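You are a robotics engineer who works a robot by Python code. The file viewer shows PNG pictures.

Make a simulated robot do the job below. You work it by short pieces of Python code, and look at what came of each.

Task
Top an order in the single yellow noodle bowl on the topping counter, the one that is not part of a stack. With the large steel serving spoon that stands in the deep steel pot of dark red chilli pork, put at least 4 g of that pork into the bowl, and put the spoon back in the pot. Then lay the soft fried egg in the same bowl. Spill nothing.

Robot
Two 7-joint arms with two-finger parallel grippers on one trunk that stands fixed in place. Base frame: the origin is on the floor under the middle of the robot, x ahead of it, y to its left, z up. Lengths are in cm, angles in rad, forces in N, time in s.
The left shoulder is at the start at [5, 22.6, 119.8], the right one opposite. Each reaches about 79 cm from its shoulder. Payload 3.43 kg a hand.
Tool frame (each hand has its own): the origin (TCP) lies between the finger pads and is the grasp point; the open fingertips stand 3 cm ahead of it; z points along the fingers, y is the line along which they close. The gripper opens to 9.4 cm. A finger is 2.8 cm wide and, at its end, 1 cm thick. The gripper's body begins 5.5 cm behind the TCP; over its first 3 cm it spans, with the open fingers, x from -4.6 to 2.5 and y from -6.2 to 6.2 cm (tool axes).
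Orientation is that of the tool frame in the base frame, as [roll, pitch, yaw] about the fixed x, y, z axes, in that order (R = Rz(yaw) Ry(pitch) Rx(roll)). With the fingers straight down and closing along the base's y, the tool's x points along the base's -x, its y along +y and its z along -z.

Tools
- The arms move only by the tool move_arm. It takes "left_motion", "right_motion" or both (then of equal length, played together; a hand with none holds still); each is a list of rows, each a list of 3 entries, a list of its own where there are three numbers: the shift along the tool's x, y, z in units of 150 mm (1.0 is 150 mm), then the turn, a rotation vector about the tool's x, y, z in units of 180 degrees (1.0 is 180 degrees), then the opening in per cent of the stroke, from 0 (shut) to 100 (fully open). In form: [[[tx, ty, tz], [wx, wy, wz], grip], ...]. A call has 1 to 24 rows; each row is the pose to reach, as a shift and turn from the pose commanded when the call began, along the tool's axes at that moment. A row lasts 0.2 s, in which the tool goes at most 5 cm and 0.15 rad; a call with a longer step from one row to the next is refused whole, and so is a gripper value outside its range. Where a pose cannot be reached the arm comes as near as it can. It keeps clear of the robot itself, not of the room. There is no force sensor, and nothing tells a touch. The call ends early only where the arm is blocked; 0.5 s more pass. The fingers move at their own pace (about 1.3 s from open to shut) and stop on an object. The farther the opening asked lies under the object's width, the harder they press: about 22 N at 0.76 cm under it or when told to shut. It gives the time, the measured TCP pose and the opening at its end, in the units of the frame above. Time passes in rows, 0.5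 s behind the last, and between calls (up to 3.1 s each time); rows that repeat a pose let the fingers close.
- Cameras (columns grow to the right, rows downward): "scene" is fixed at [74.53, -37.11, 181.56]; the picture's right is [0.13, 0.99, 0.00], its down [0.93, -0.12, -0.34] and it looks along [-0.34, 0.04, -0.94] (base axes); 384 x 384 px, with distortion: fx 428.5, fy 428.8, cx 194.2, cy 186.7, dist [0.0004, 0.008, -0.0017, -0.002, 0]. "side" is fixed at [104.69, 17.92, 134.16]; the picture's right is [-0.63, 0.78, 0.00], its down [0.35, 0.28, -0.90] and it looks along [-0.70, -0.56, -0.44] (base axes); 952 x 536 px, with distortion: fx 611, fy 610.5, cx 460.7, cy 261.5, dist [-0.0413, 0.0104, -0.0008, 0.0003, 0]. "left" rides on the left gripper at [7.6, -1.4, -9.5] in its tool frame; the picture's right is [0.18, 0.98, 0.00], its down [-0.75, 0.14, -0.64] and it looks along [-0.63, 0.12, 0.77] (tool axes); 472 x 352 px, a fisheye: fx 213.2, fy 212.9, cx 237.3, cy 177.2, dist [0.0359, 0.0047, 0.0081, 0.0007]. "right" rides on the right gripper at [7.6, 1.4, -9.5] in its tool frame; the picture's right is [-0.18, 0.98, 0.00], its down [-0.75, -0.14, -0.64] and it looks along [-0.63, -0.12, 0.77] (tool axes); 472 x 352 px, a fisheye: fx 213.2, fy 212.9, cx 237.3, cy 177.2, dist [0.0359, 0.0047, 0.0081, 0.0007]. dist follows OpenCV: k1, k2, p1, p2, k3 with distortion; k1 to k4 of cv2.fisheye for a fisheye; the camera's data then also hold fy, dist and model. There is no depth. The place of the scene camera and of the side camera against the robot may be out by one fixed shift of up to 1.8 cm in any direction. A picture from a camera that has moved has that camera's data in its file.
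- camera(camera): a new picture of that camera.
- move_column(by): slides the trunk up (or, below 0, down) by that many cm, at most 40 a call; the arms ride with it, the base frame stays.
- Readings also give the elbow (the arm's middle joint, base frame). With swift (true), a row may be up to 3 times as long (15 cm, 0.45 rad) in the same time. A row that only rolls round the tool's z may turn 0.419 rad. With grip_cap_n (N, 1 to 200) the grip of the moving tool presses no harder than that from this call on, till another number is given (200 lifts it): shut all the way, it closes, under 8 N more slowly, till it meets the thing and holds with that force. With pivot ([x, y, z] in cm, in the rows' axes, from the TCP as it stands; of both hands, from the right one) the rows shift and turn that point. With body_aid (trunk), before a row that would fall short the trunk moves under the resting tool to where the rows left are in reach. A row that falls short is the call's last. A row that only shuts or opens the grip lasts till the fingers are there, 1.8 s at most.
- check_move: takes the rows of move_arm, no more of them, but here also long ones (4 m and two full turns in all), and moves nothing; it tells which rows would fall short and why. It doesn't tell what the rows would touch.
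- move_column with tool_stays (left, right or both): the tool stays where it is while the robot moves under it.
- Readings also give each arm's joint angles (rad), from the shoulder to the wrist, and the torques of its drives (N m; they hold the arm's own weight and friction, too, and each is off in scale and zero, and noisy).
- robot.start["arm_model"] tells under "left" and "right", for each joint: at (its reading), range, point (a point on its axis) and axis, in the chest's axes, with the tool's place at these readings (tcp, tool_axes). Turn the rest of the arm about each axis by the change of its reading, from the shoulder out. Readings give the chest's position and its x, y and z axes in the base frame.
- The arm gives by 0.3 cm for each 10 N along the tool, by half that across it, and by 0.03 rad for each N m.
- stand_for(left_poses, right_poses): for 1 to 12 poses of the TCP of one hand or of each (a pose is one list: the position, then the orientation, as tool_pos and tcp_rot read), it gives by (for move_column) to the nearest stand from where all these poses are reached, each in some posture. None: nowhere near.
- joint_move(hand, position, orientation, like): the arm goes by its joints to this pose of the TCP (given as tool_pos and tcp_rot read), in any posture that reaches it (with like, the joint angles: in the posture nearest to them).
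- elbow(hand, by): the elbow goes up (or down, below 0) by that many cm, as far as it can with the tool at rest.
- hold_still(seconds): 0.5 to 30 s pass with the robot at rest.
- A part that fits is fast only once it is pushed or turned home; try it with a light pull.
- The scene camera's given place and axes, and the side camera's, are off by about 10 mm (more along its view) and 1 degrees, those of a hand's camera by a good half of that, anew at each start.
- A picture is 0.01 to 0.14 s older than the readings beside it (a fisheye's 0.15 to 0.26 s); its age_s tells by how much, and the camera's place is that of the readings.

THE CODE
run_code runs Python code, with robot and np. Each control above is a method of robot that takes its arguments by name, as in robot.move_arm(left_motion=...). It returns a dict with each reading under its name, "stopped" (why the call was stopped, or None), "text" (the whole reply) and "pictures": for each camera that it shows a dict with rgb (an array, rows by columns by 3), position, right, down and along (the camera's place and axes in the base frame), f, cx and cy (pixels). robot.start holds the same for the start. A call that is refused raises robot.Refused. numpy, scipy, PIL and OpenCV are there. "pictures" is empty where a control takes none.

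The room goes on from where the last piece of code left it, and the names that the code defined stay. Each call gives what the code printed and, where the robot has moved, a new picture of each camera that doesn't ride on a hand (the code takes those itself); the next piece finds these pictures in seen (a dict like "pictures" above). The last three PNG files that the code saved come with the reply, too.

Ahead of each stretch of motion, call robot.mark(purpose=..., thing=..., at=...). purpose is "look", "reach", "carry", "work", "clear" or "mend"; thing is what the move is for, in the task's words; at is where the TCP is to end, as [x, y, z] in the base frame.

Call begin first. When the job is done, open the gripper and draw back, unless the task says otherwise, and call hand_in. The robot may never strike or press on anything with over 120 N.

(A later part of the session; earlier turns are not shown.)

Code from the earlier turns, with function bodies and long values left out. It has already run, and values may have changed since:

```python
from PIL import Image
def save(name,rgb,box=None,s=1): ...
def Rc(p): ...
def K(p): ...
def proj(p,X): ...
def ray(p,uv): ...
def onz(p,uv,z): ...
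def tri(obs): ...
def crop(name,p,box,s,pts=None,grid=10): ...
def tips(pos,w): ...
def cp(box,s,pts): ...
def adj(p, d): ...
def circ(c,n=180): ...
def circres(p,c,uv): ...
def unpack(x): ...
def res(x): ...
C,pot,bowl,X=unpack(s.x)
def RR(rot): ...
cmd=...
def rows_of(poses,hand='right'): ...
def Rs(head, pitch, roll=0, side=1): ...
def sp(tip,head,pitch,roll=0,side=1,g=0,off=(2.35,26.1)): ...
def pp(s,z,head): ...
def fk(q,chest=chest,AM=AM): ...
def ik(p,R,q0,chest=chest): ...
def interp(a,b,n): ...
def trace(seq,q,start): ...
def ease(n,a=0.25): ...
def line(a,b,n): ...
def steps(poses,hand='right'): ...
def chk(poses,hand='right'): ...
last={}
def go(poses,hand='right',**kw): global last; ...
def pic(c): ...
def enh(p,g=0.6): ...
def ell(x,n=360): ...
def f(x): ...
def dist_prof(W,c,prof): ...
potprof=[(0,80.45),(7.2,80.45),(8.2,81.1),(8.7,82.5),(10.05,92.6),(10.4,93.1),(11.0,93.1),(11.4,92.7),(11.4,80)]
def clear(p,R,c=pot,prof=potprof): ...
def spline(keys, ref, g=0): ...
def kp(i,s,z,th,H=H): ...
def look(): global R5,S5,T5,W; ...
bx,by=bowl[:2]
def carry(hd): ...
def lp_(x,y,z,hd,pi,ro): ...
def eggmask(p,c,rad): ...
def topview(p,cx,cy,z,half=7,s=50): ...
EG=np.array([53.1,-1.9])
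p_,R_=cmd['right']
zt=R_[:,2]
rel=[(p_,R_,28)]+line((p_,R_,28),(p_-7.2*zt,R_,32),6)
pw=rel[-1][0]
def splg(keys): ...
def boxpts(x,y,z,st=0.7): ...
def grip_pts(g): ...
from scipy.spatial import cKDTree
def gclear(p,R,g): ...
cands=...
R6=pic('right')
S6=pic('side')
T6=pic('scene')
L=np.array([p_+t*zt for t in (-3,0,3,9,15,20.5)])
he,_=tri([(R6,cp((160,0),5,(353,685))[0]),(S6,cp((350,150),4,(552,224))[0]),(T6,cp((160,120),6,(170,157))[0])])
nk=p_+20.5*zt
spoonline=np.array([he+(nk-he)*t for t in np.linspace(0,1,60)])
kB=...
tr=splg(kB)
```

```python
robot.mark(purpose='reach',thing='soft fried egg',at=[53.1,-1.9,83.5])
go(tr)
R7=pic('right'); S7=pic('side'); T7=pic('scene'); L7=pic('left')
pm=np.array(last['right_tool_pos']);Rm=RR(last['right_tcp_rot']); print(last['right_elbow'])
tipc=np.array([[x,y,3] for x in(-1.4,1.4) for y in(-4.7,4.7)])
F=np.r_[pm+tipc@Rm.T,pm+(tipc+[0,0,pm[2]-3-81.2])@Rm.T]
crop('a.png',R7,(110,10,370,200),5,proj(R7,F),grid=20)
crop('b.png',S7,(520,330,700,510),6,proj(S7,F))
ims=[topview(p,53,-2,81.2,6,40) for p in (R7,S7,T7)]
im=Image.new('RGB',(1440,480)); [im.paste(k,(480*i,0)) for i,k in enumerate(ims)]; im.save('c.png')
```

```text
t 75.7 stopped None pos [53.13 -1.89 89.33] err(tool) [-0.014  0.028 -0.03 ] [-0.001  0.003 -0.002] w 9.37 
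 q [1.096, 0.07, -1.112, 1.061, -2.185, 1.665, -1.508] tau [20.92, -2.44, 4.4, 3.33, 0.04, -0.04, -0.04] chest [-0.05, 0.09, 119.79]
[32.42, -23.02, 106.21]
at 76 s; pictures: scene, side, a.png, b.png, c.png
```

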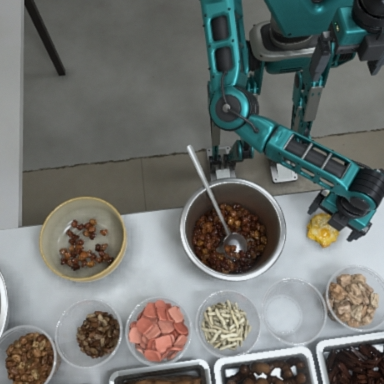

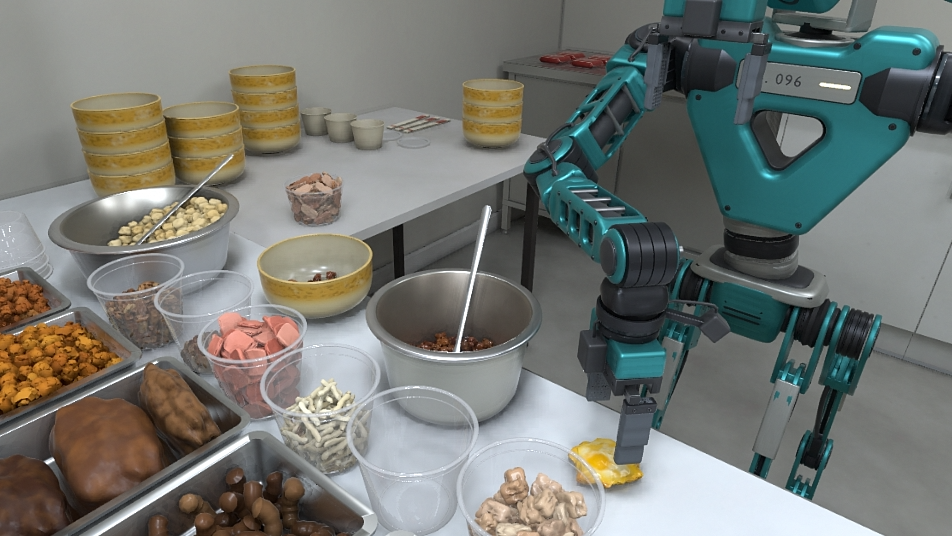

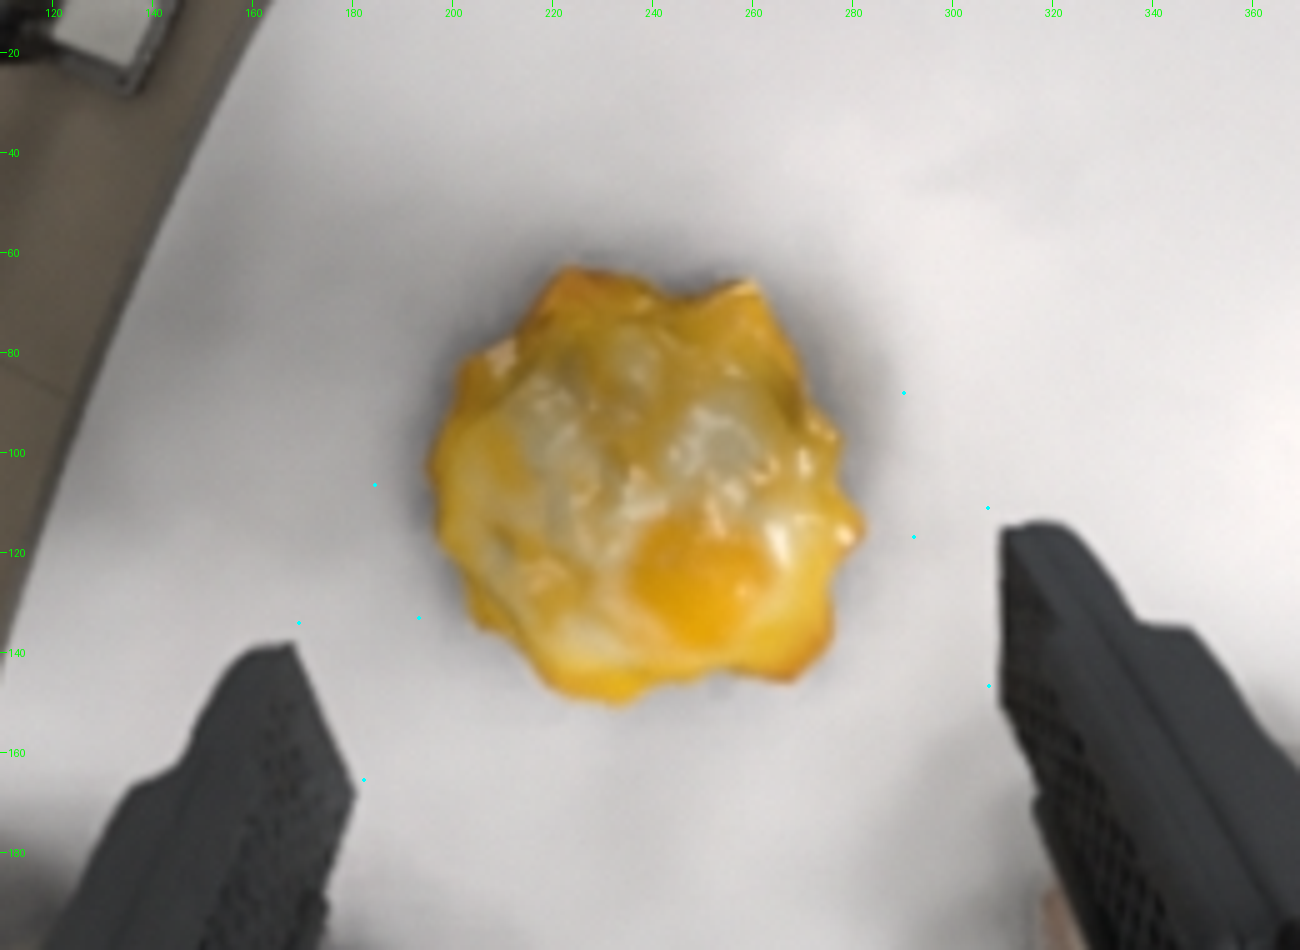

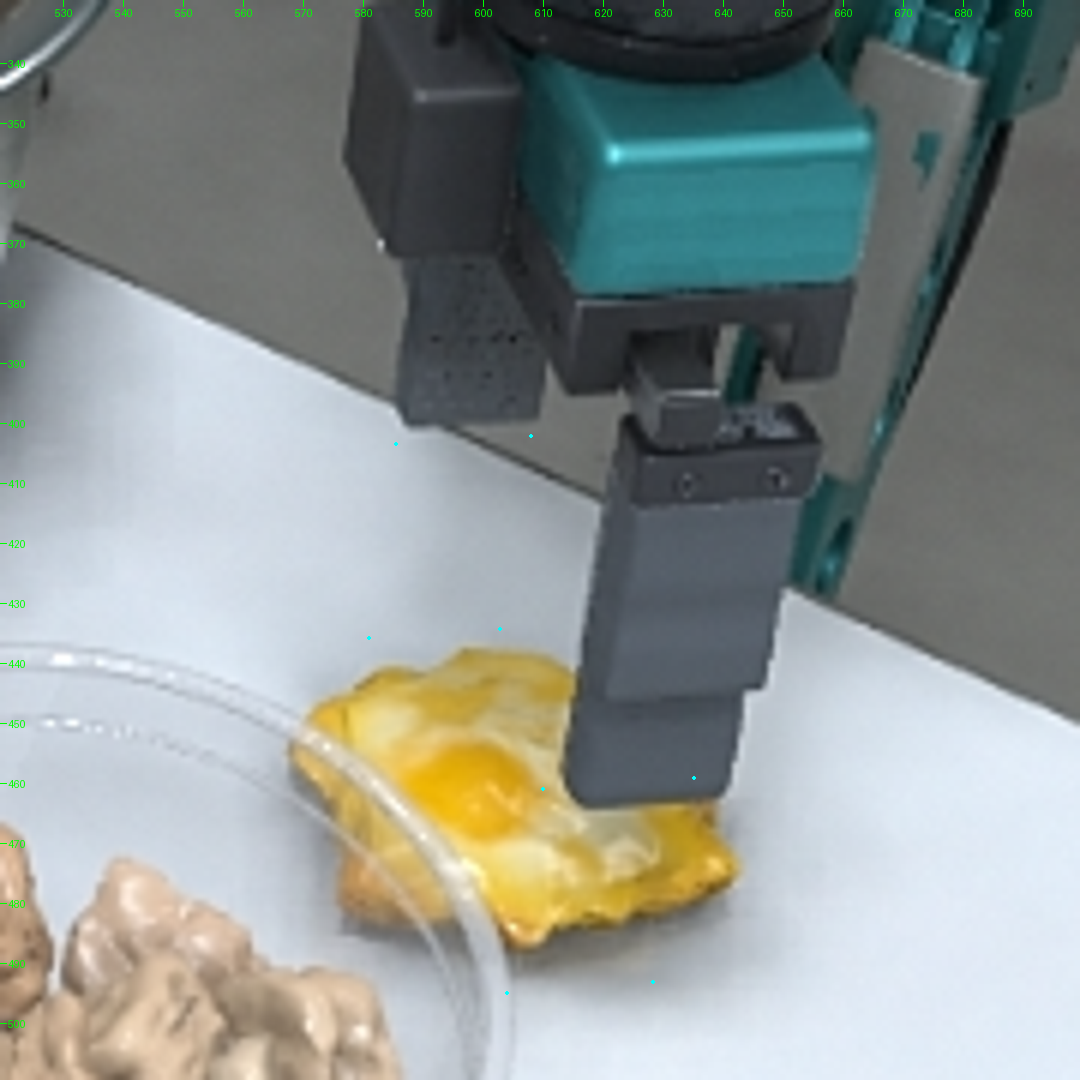

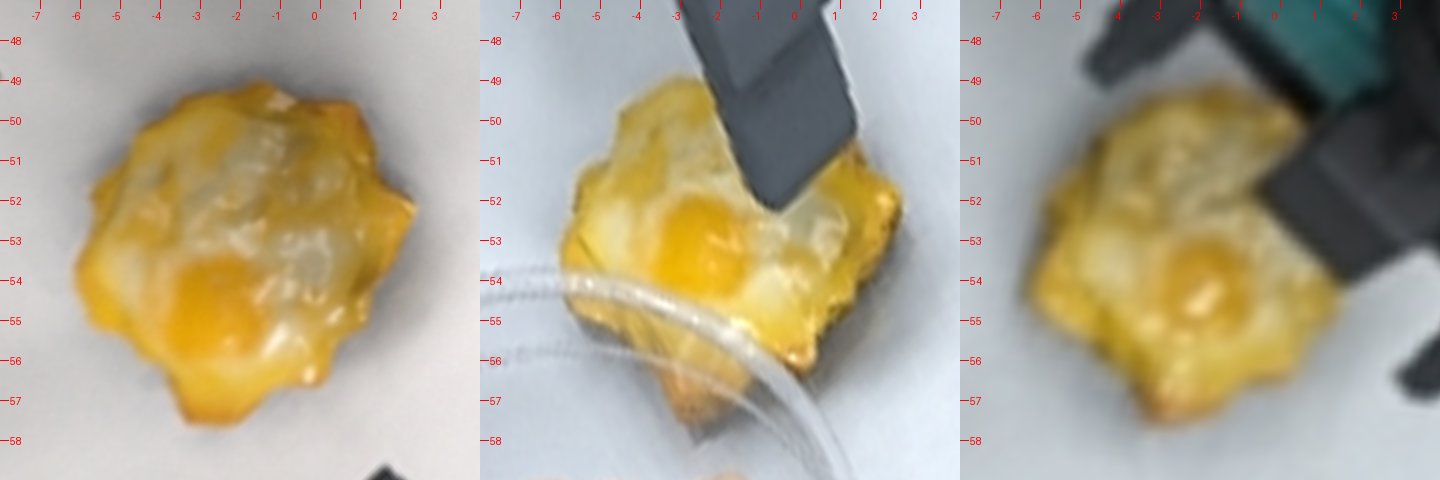

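```python
Re=Rs(45,90); pe=np.r_[EG,83.4]
path=line(cmd['right']+(100,),(pe,Re,100),7)+[(pe,Re,66)]
def elook():
    global R8,S8,T8
    R8=pic('right'); S8=pic('side'); T8=pic('scene')
    crop('a.png',R8,(130,50,350,230),5,grid=20)
    c=proj(S8,np.array(last['right_tool_pos'])-[0,0,2])[0].astype(int); crop('b.png',S8,(c[0]-75,c[1]-70,c[0]+75,c[1]+50),8)
if chk(path):
    go(path,grip_cap_n=3); elook()
```

```text
8 [1.045 0.   ] every row is in reach
t 80.3 stopped None pos [53.16 -1.9  83.42] err(tool) [-0.042  0.042 -0.02 ] [-0.001  0.003 -0.002] w 6.33 
 q [1.031, 0.04, -1.164, 0.941, -2.215, 1.525, -1.557] tau [21.21, -2.21, 4.22, 3.19, 0.06, 0.0, -0.02] chest [-0.05, 0.09, 119.8]
at 80 s; pictures: scene, side, a.png, b.png
```

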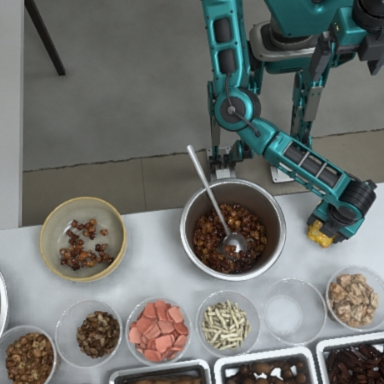

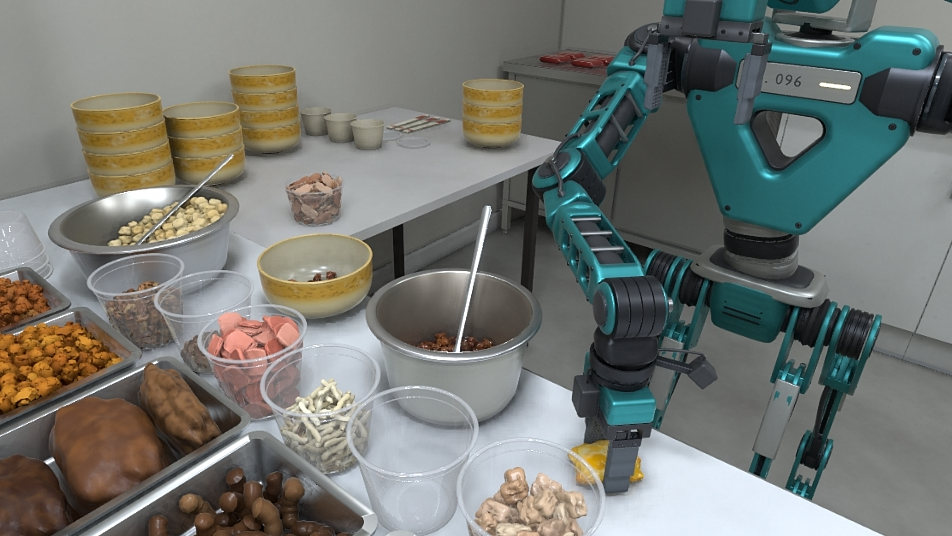

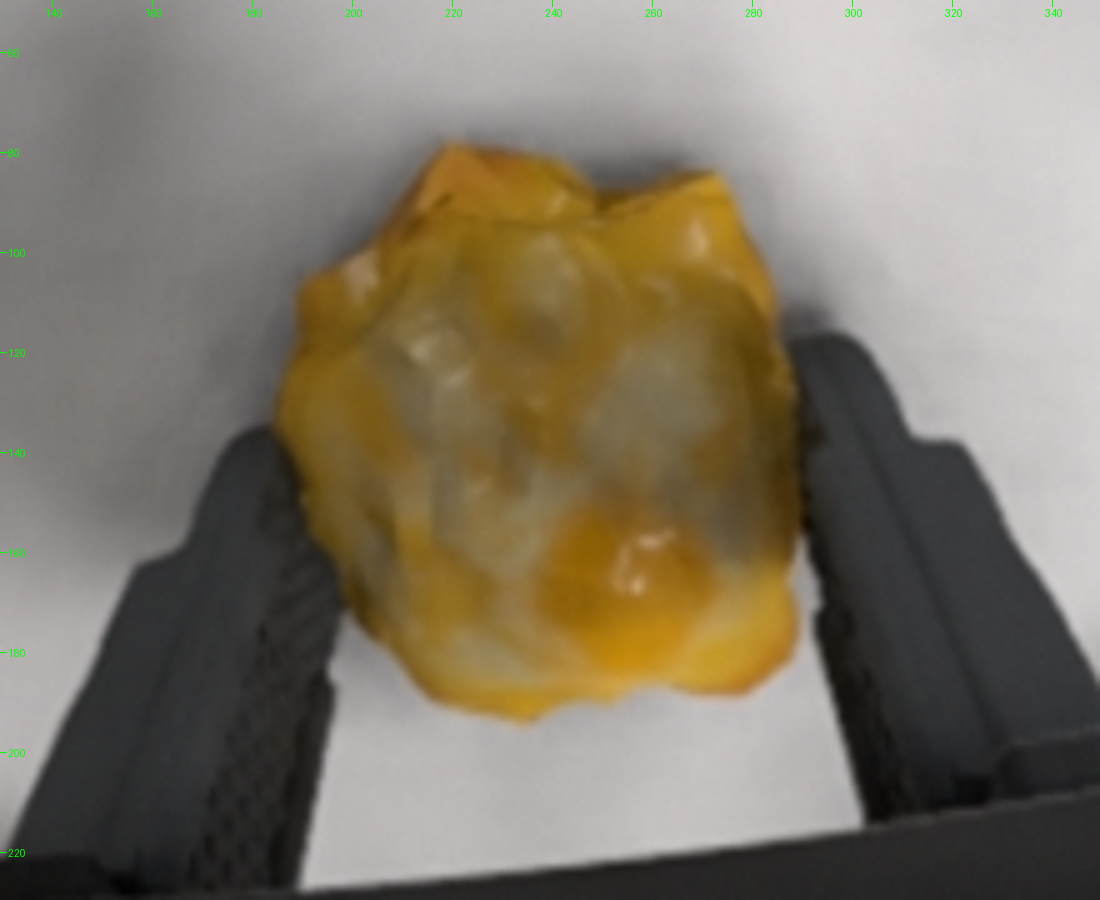

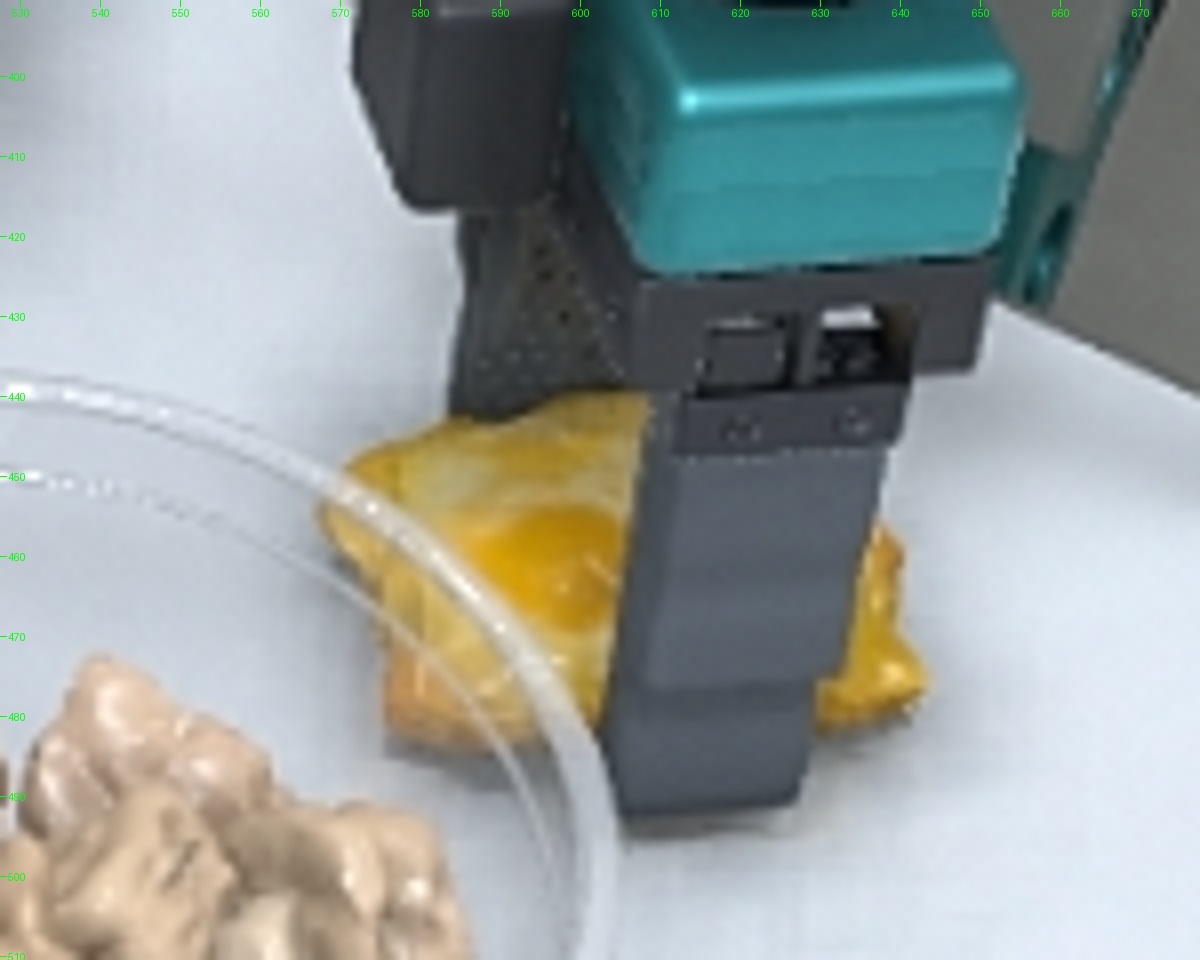

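```python
path=[(p,R,60) for p,R,g in line(cmd['right']+(60,),(np.r_[EG,87.2],Re,60),6)]
if chk(path):
    robot.mark(purpose='carry',thing='soft fried egg',at=[float(bx),float(by),86.0])
    go(path); elook()
```

```text
6 [0.785 0.   ] every row is in reach
t 82.3 stopped None pos [53.01 -1.97 87.17] err(tool) [ 0.014 -0.113  0.03 ] [ 0.003 -0.001 -0.003] w 5.95 
 q [1.065, 0.056, -1.117, 1.019, -2.217, 1.627, -1.529] tau [22.83, -3.13, 4.39, 3.32, -0.03, 0.07, -0.01] chest [-0.05, 0.08, 119.86]
at 83 s; pictures: scene, side, a.png, b.png
```

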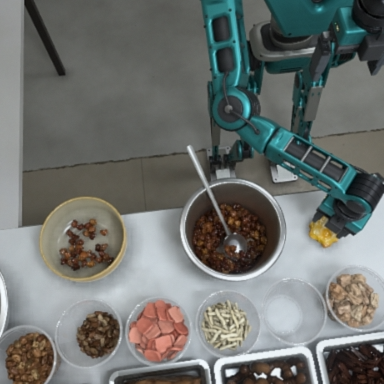

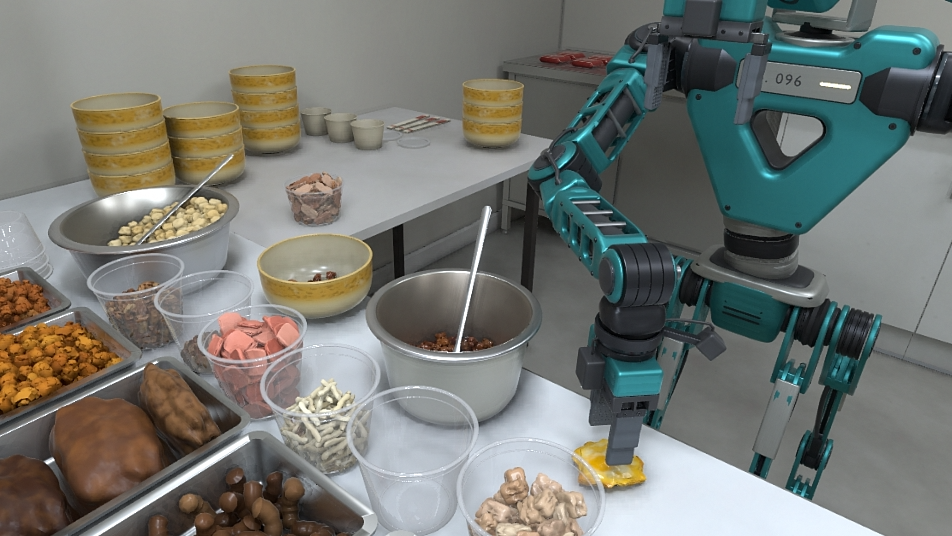

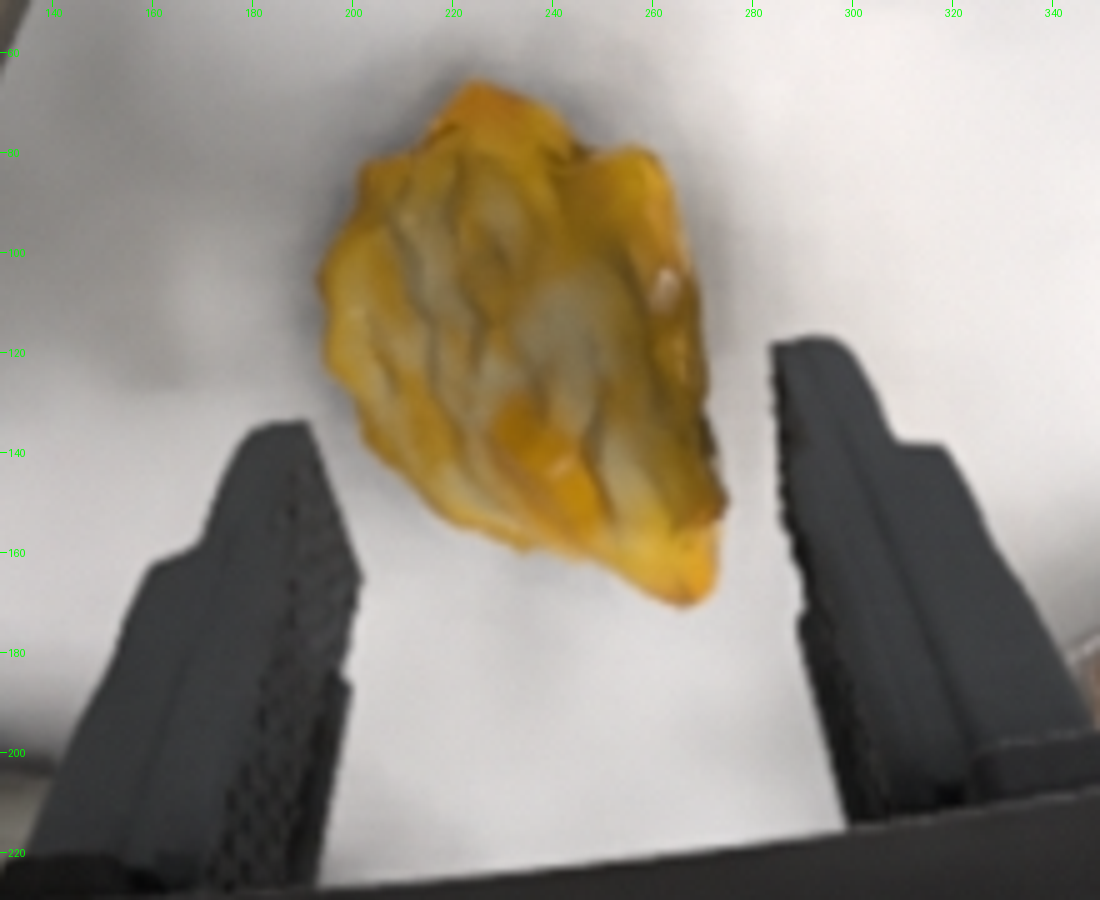

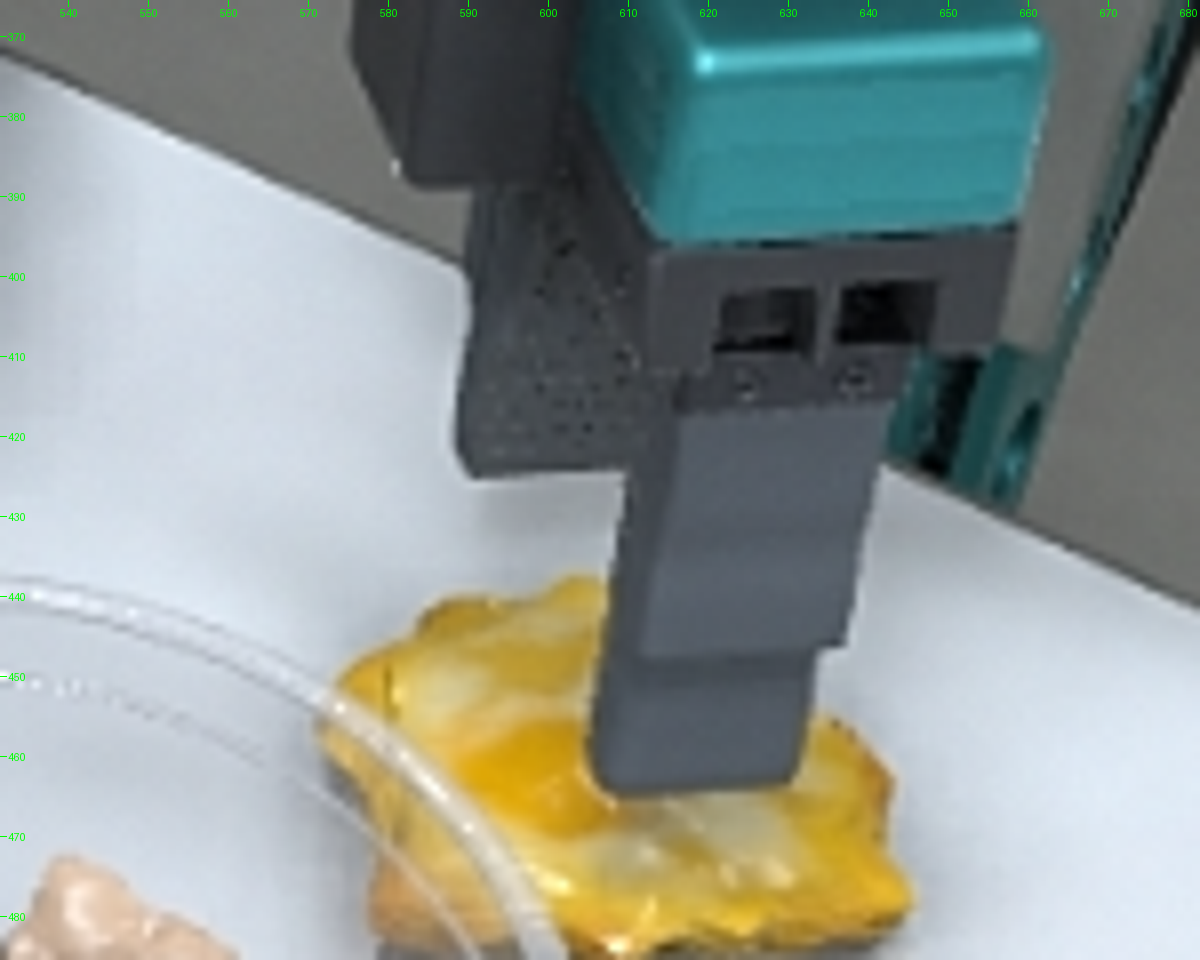

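```python
R9=pic('right'); S9=pic('side'); T9=pic('scene'); L9=pic('left')
pm=np.array(last['right_tool_pos']);Rm=RR(last['right_tcp_rot'])
F=pm+(tipc+[0,0,pm[2]-3-81.2])@Rm.T
crop('a.png',R9,(130,40,350,220),5,proj(R9,F),grid=20)
crop('b.png',S9,(555,400,675,510),9,proj(S9,F))
ims=[topview(p,53,-2,81.2,6,40) for p in (R9,S9,T9)]
im=Image.new('RGB',(1440,480)); [im.paste(k,(480*i,0)) for i,k in enumerate(ims)]; im.save('c.png')
r=robot.camera(camera='side'); print(r['text'])
```

```text
taken
at 83 s; pictures: a.png, b.png, c.png
```

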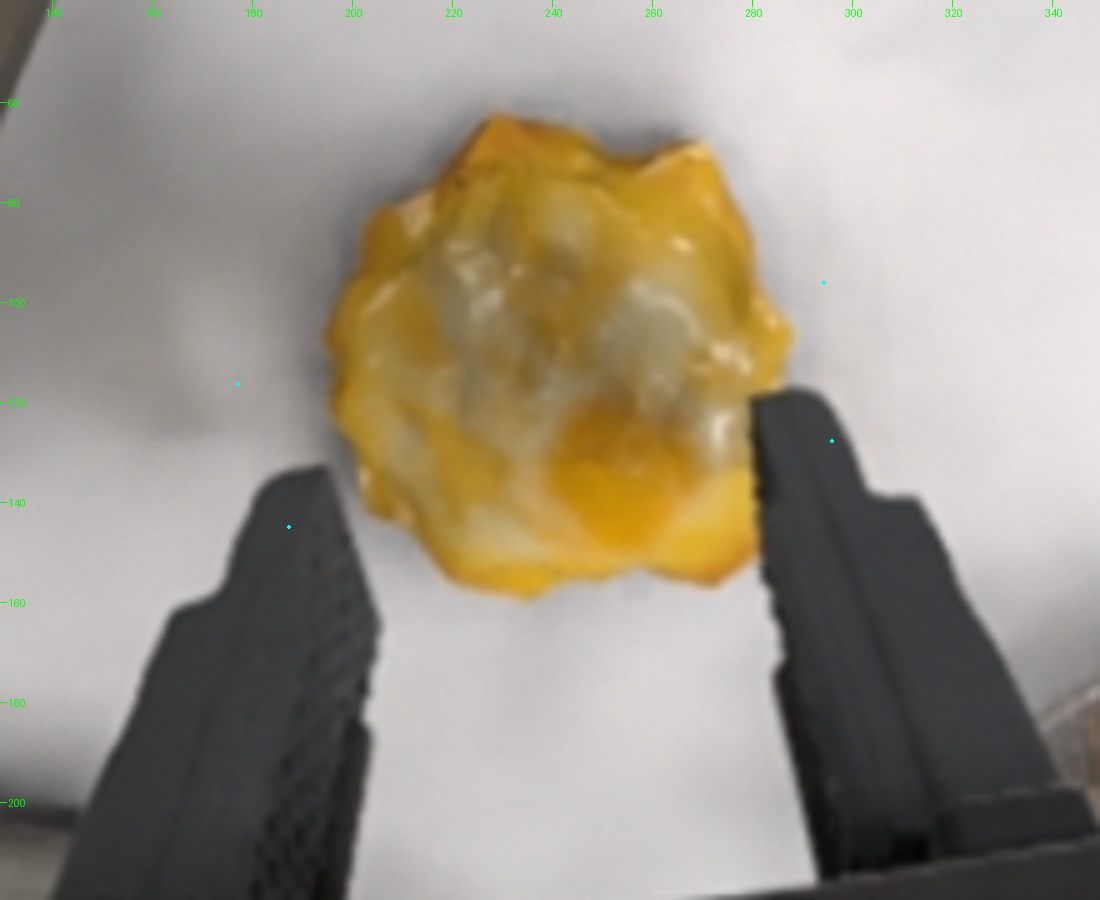

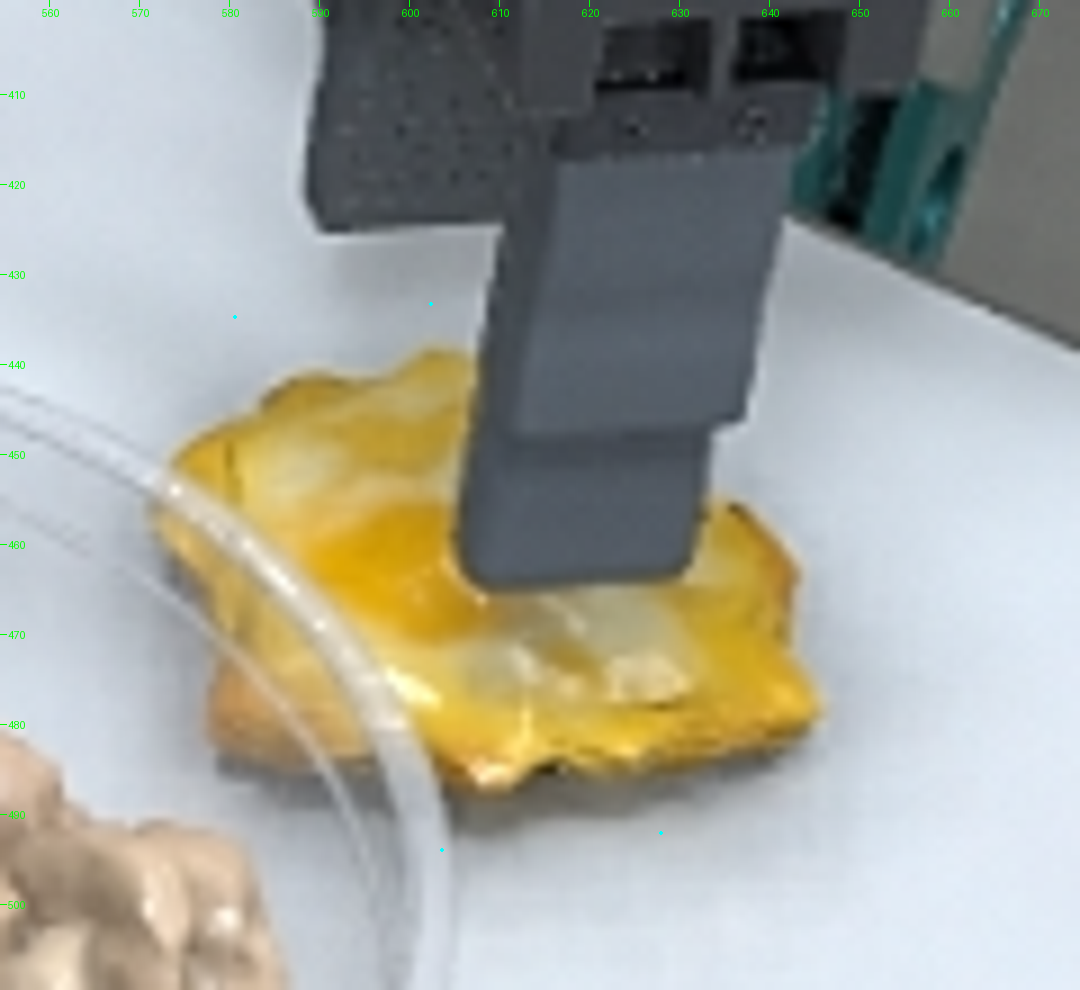

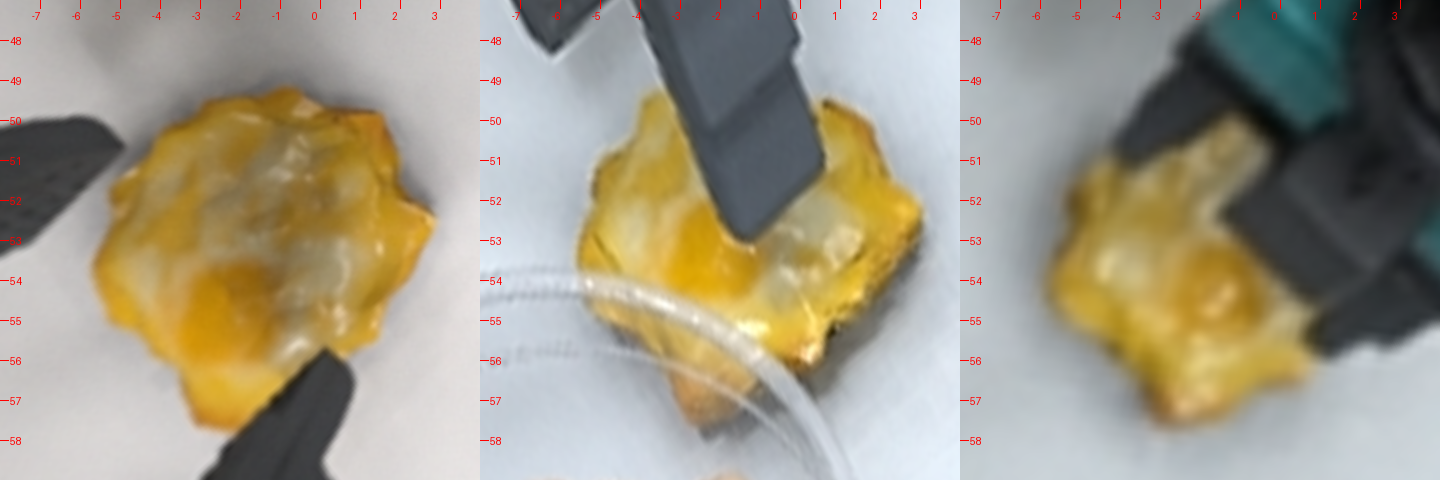

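```python
EG=np.array([53.35,-1.5])
p_,R_=cmd['right']
path=[(p_,R_,100)]+line((p_,R_,100),(np.r_[EG,82.95],Re,100),6)
if chk(path):
    robot.mark(purpose='mend',thing='soft fried egg',at=[53.35,-1.5,83.0])
    go(path,grip_cap_n=8); elook()
```

```text
7 [0.884 0.   ] every row is in reach
t 85.5 stopped None pos [53.28 -1.49 83.04] err(tool) [ 0.057 -0.042 -0.09 ] [ 0.002  0.001 -0.002] w 9.36 
 q [1.03, 0.009, -1.154, 0.892, -2.236, 1.517, -1.574] tau [20.75, -2.03, 4.02, 3.54, -0.05, -0.2, 0.08] chest [-0.08, 0.08, 119.86]
at 86 s; pictures: scene, side, a.png, b.png
```

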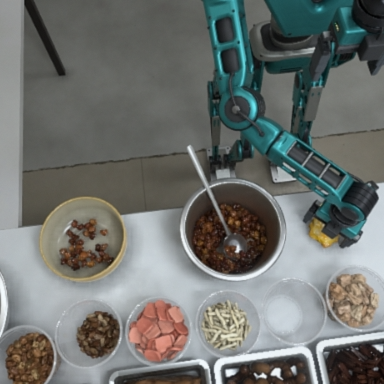

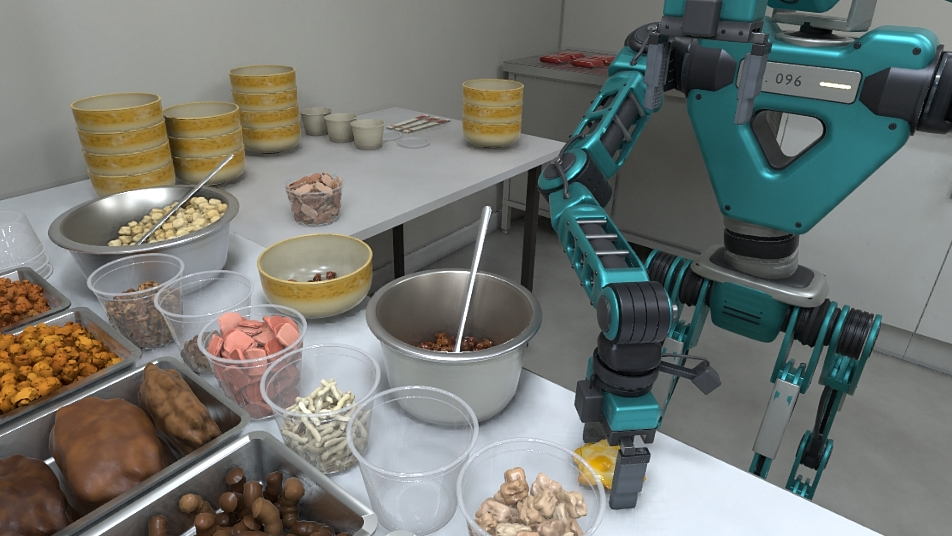

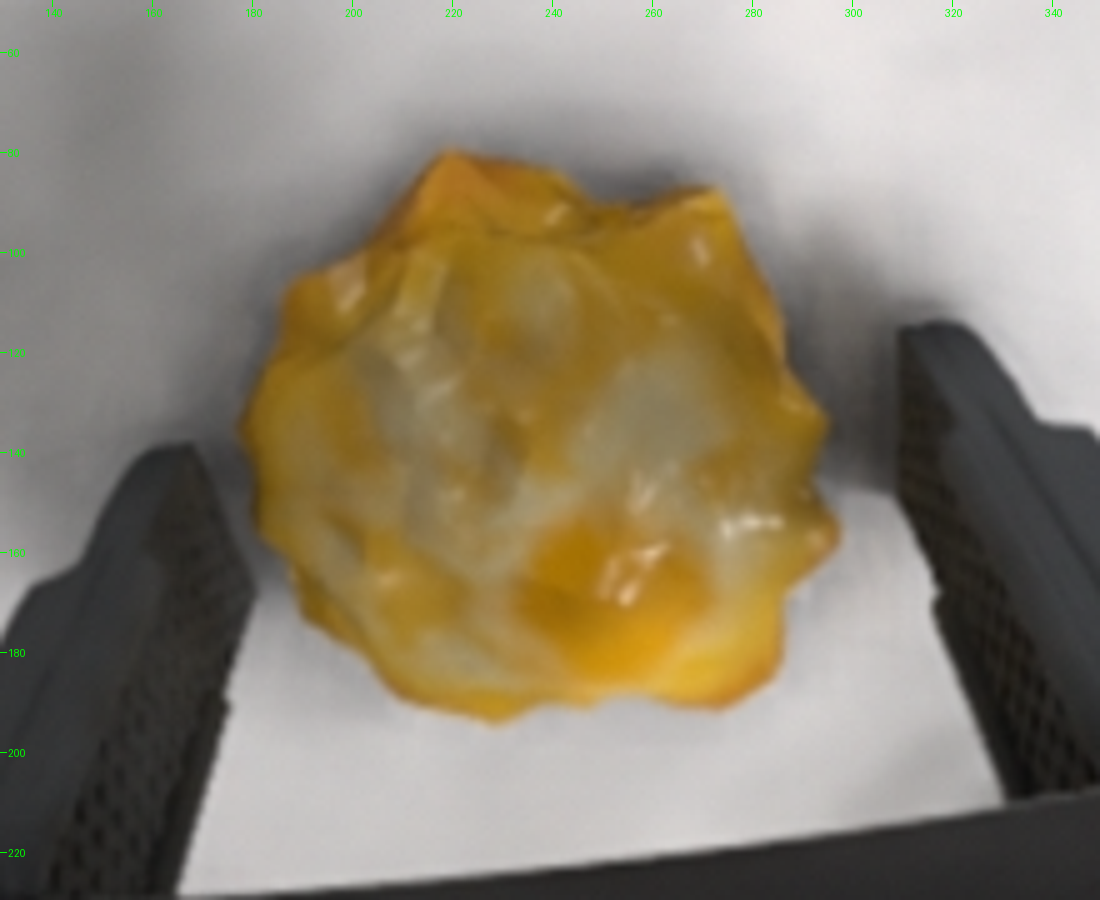

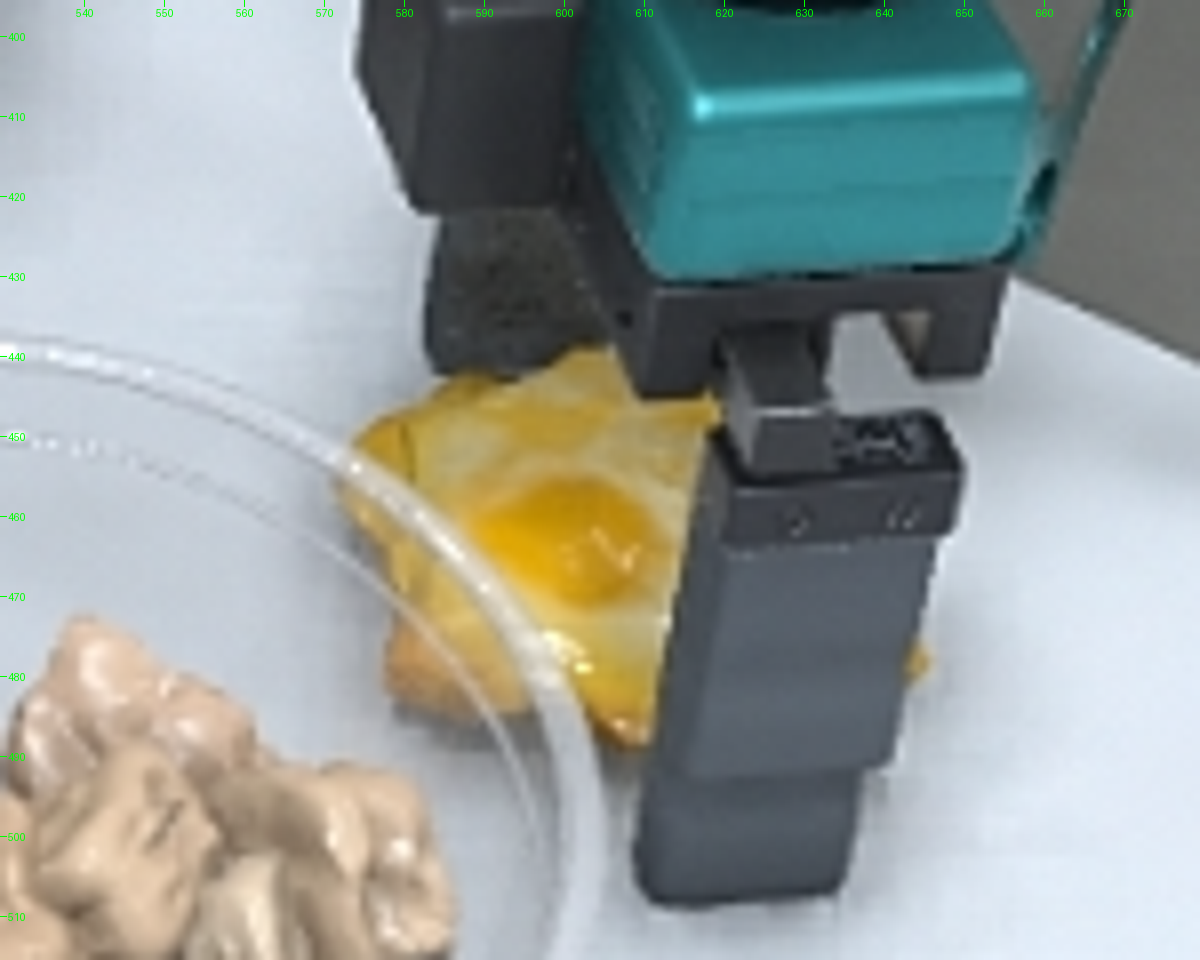

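```python
pe=np.r_[EG,82.82]
path=[(pe,Re,g) for g in (90,80,71,63,56,50,46,46)]
if chk(path):
    go(path); elook()
    L9=pic('left'); crop('c.png',L9,(190,90,280,180),10,grid=20)
```

```text
8 [0.13 0.  ] every row is in reach
t 90.2 stopped None pos [53.31 -1.48 83.03] err(tool) [ 0.042 -0.014 -0.21 ] [-0.001  0.    -0.002] w 5.36 
 q [1.031, 0.009, -1.155, 0.892, -2.234, 1.515, -1.573] tau [17.83, -1.9, 3.03, 2.79, 0.02, 0.01, 0.01] chest [-0.09, 0.09, 119.86]
at 91 s; pictures: scene, side, a.png, b.png, c.png
```

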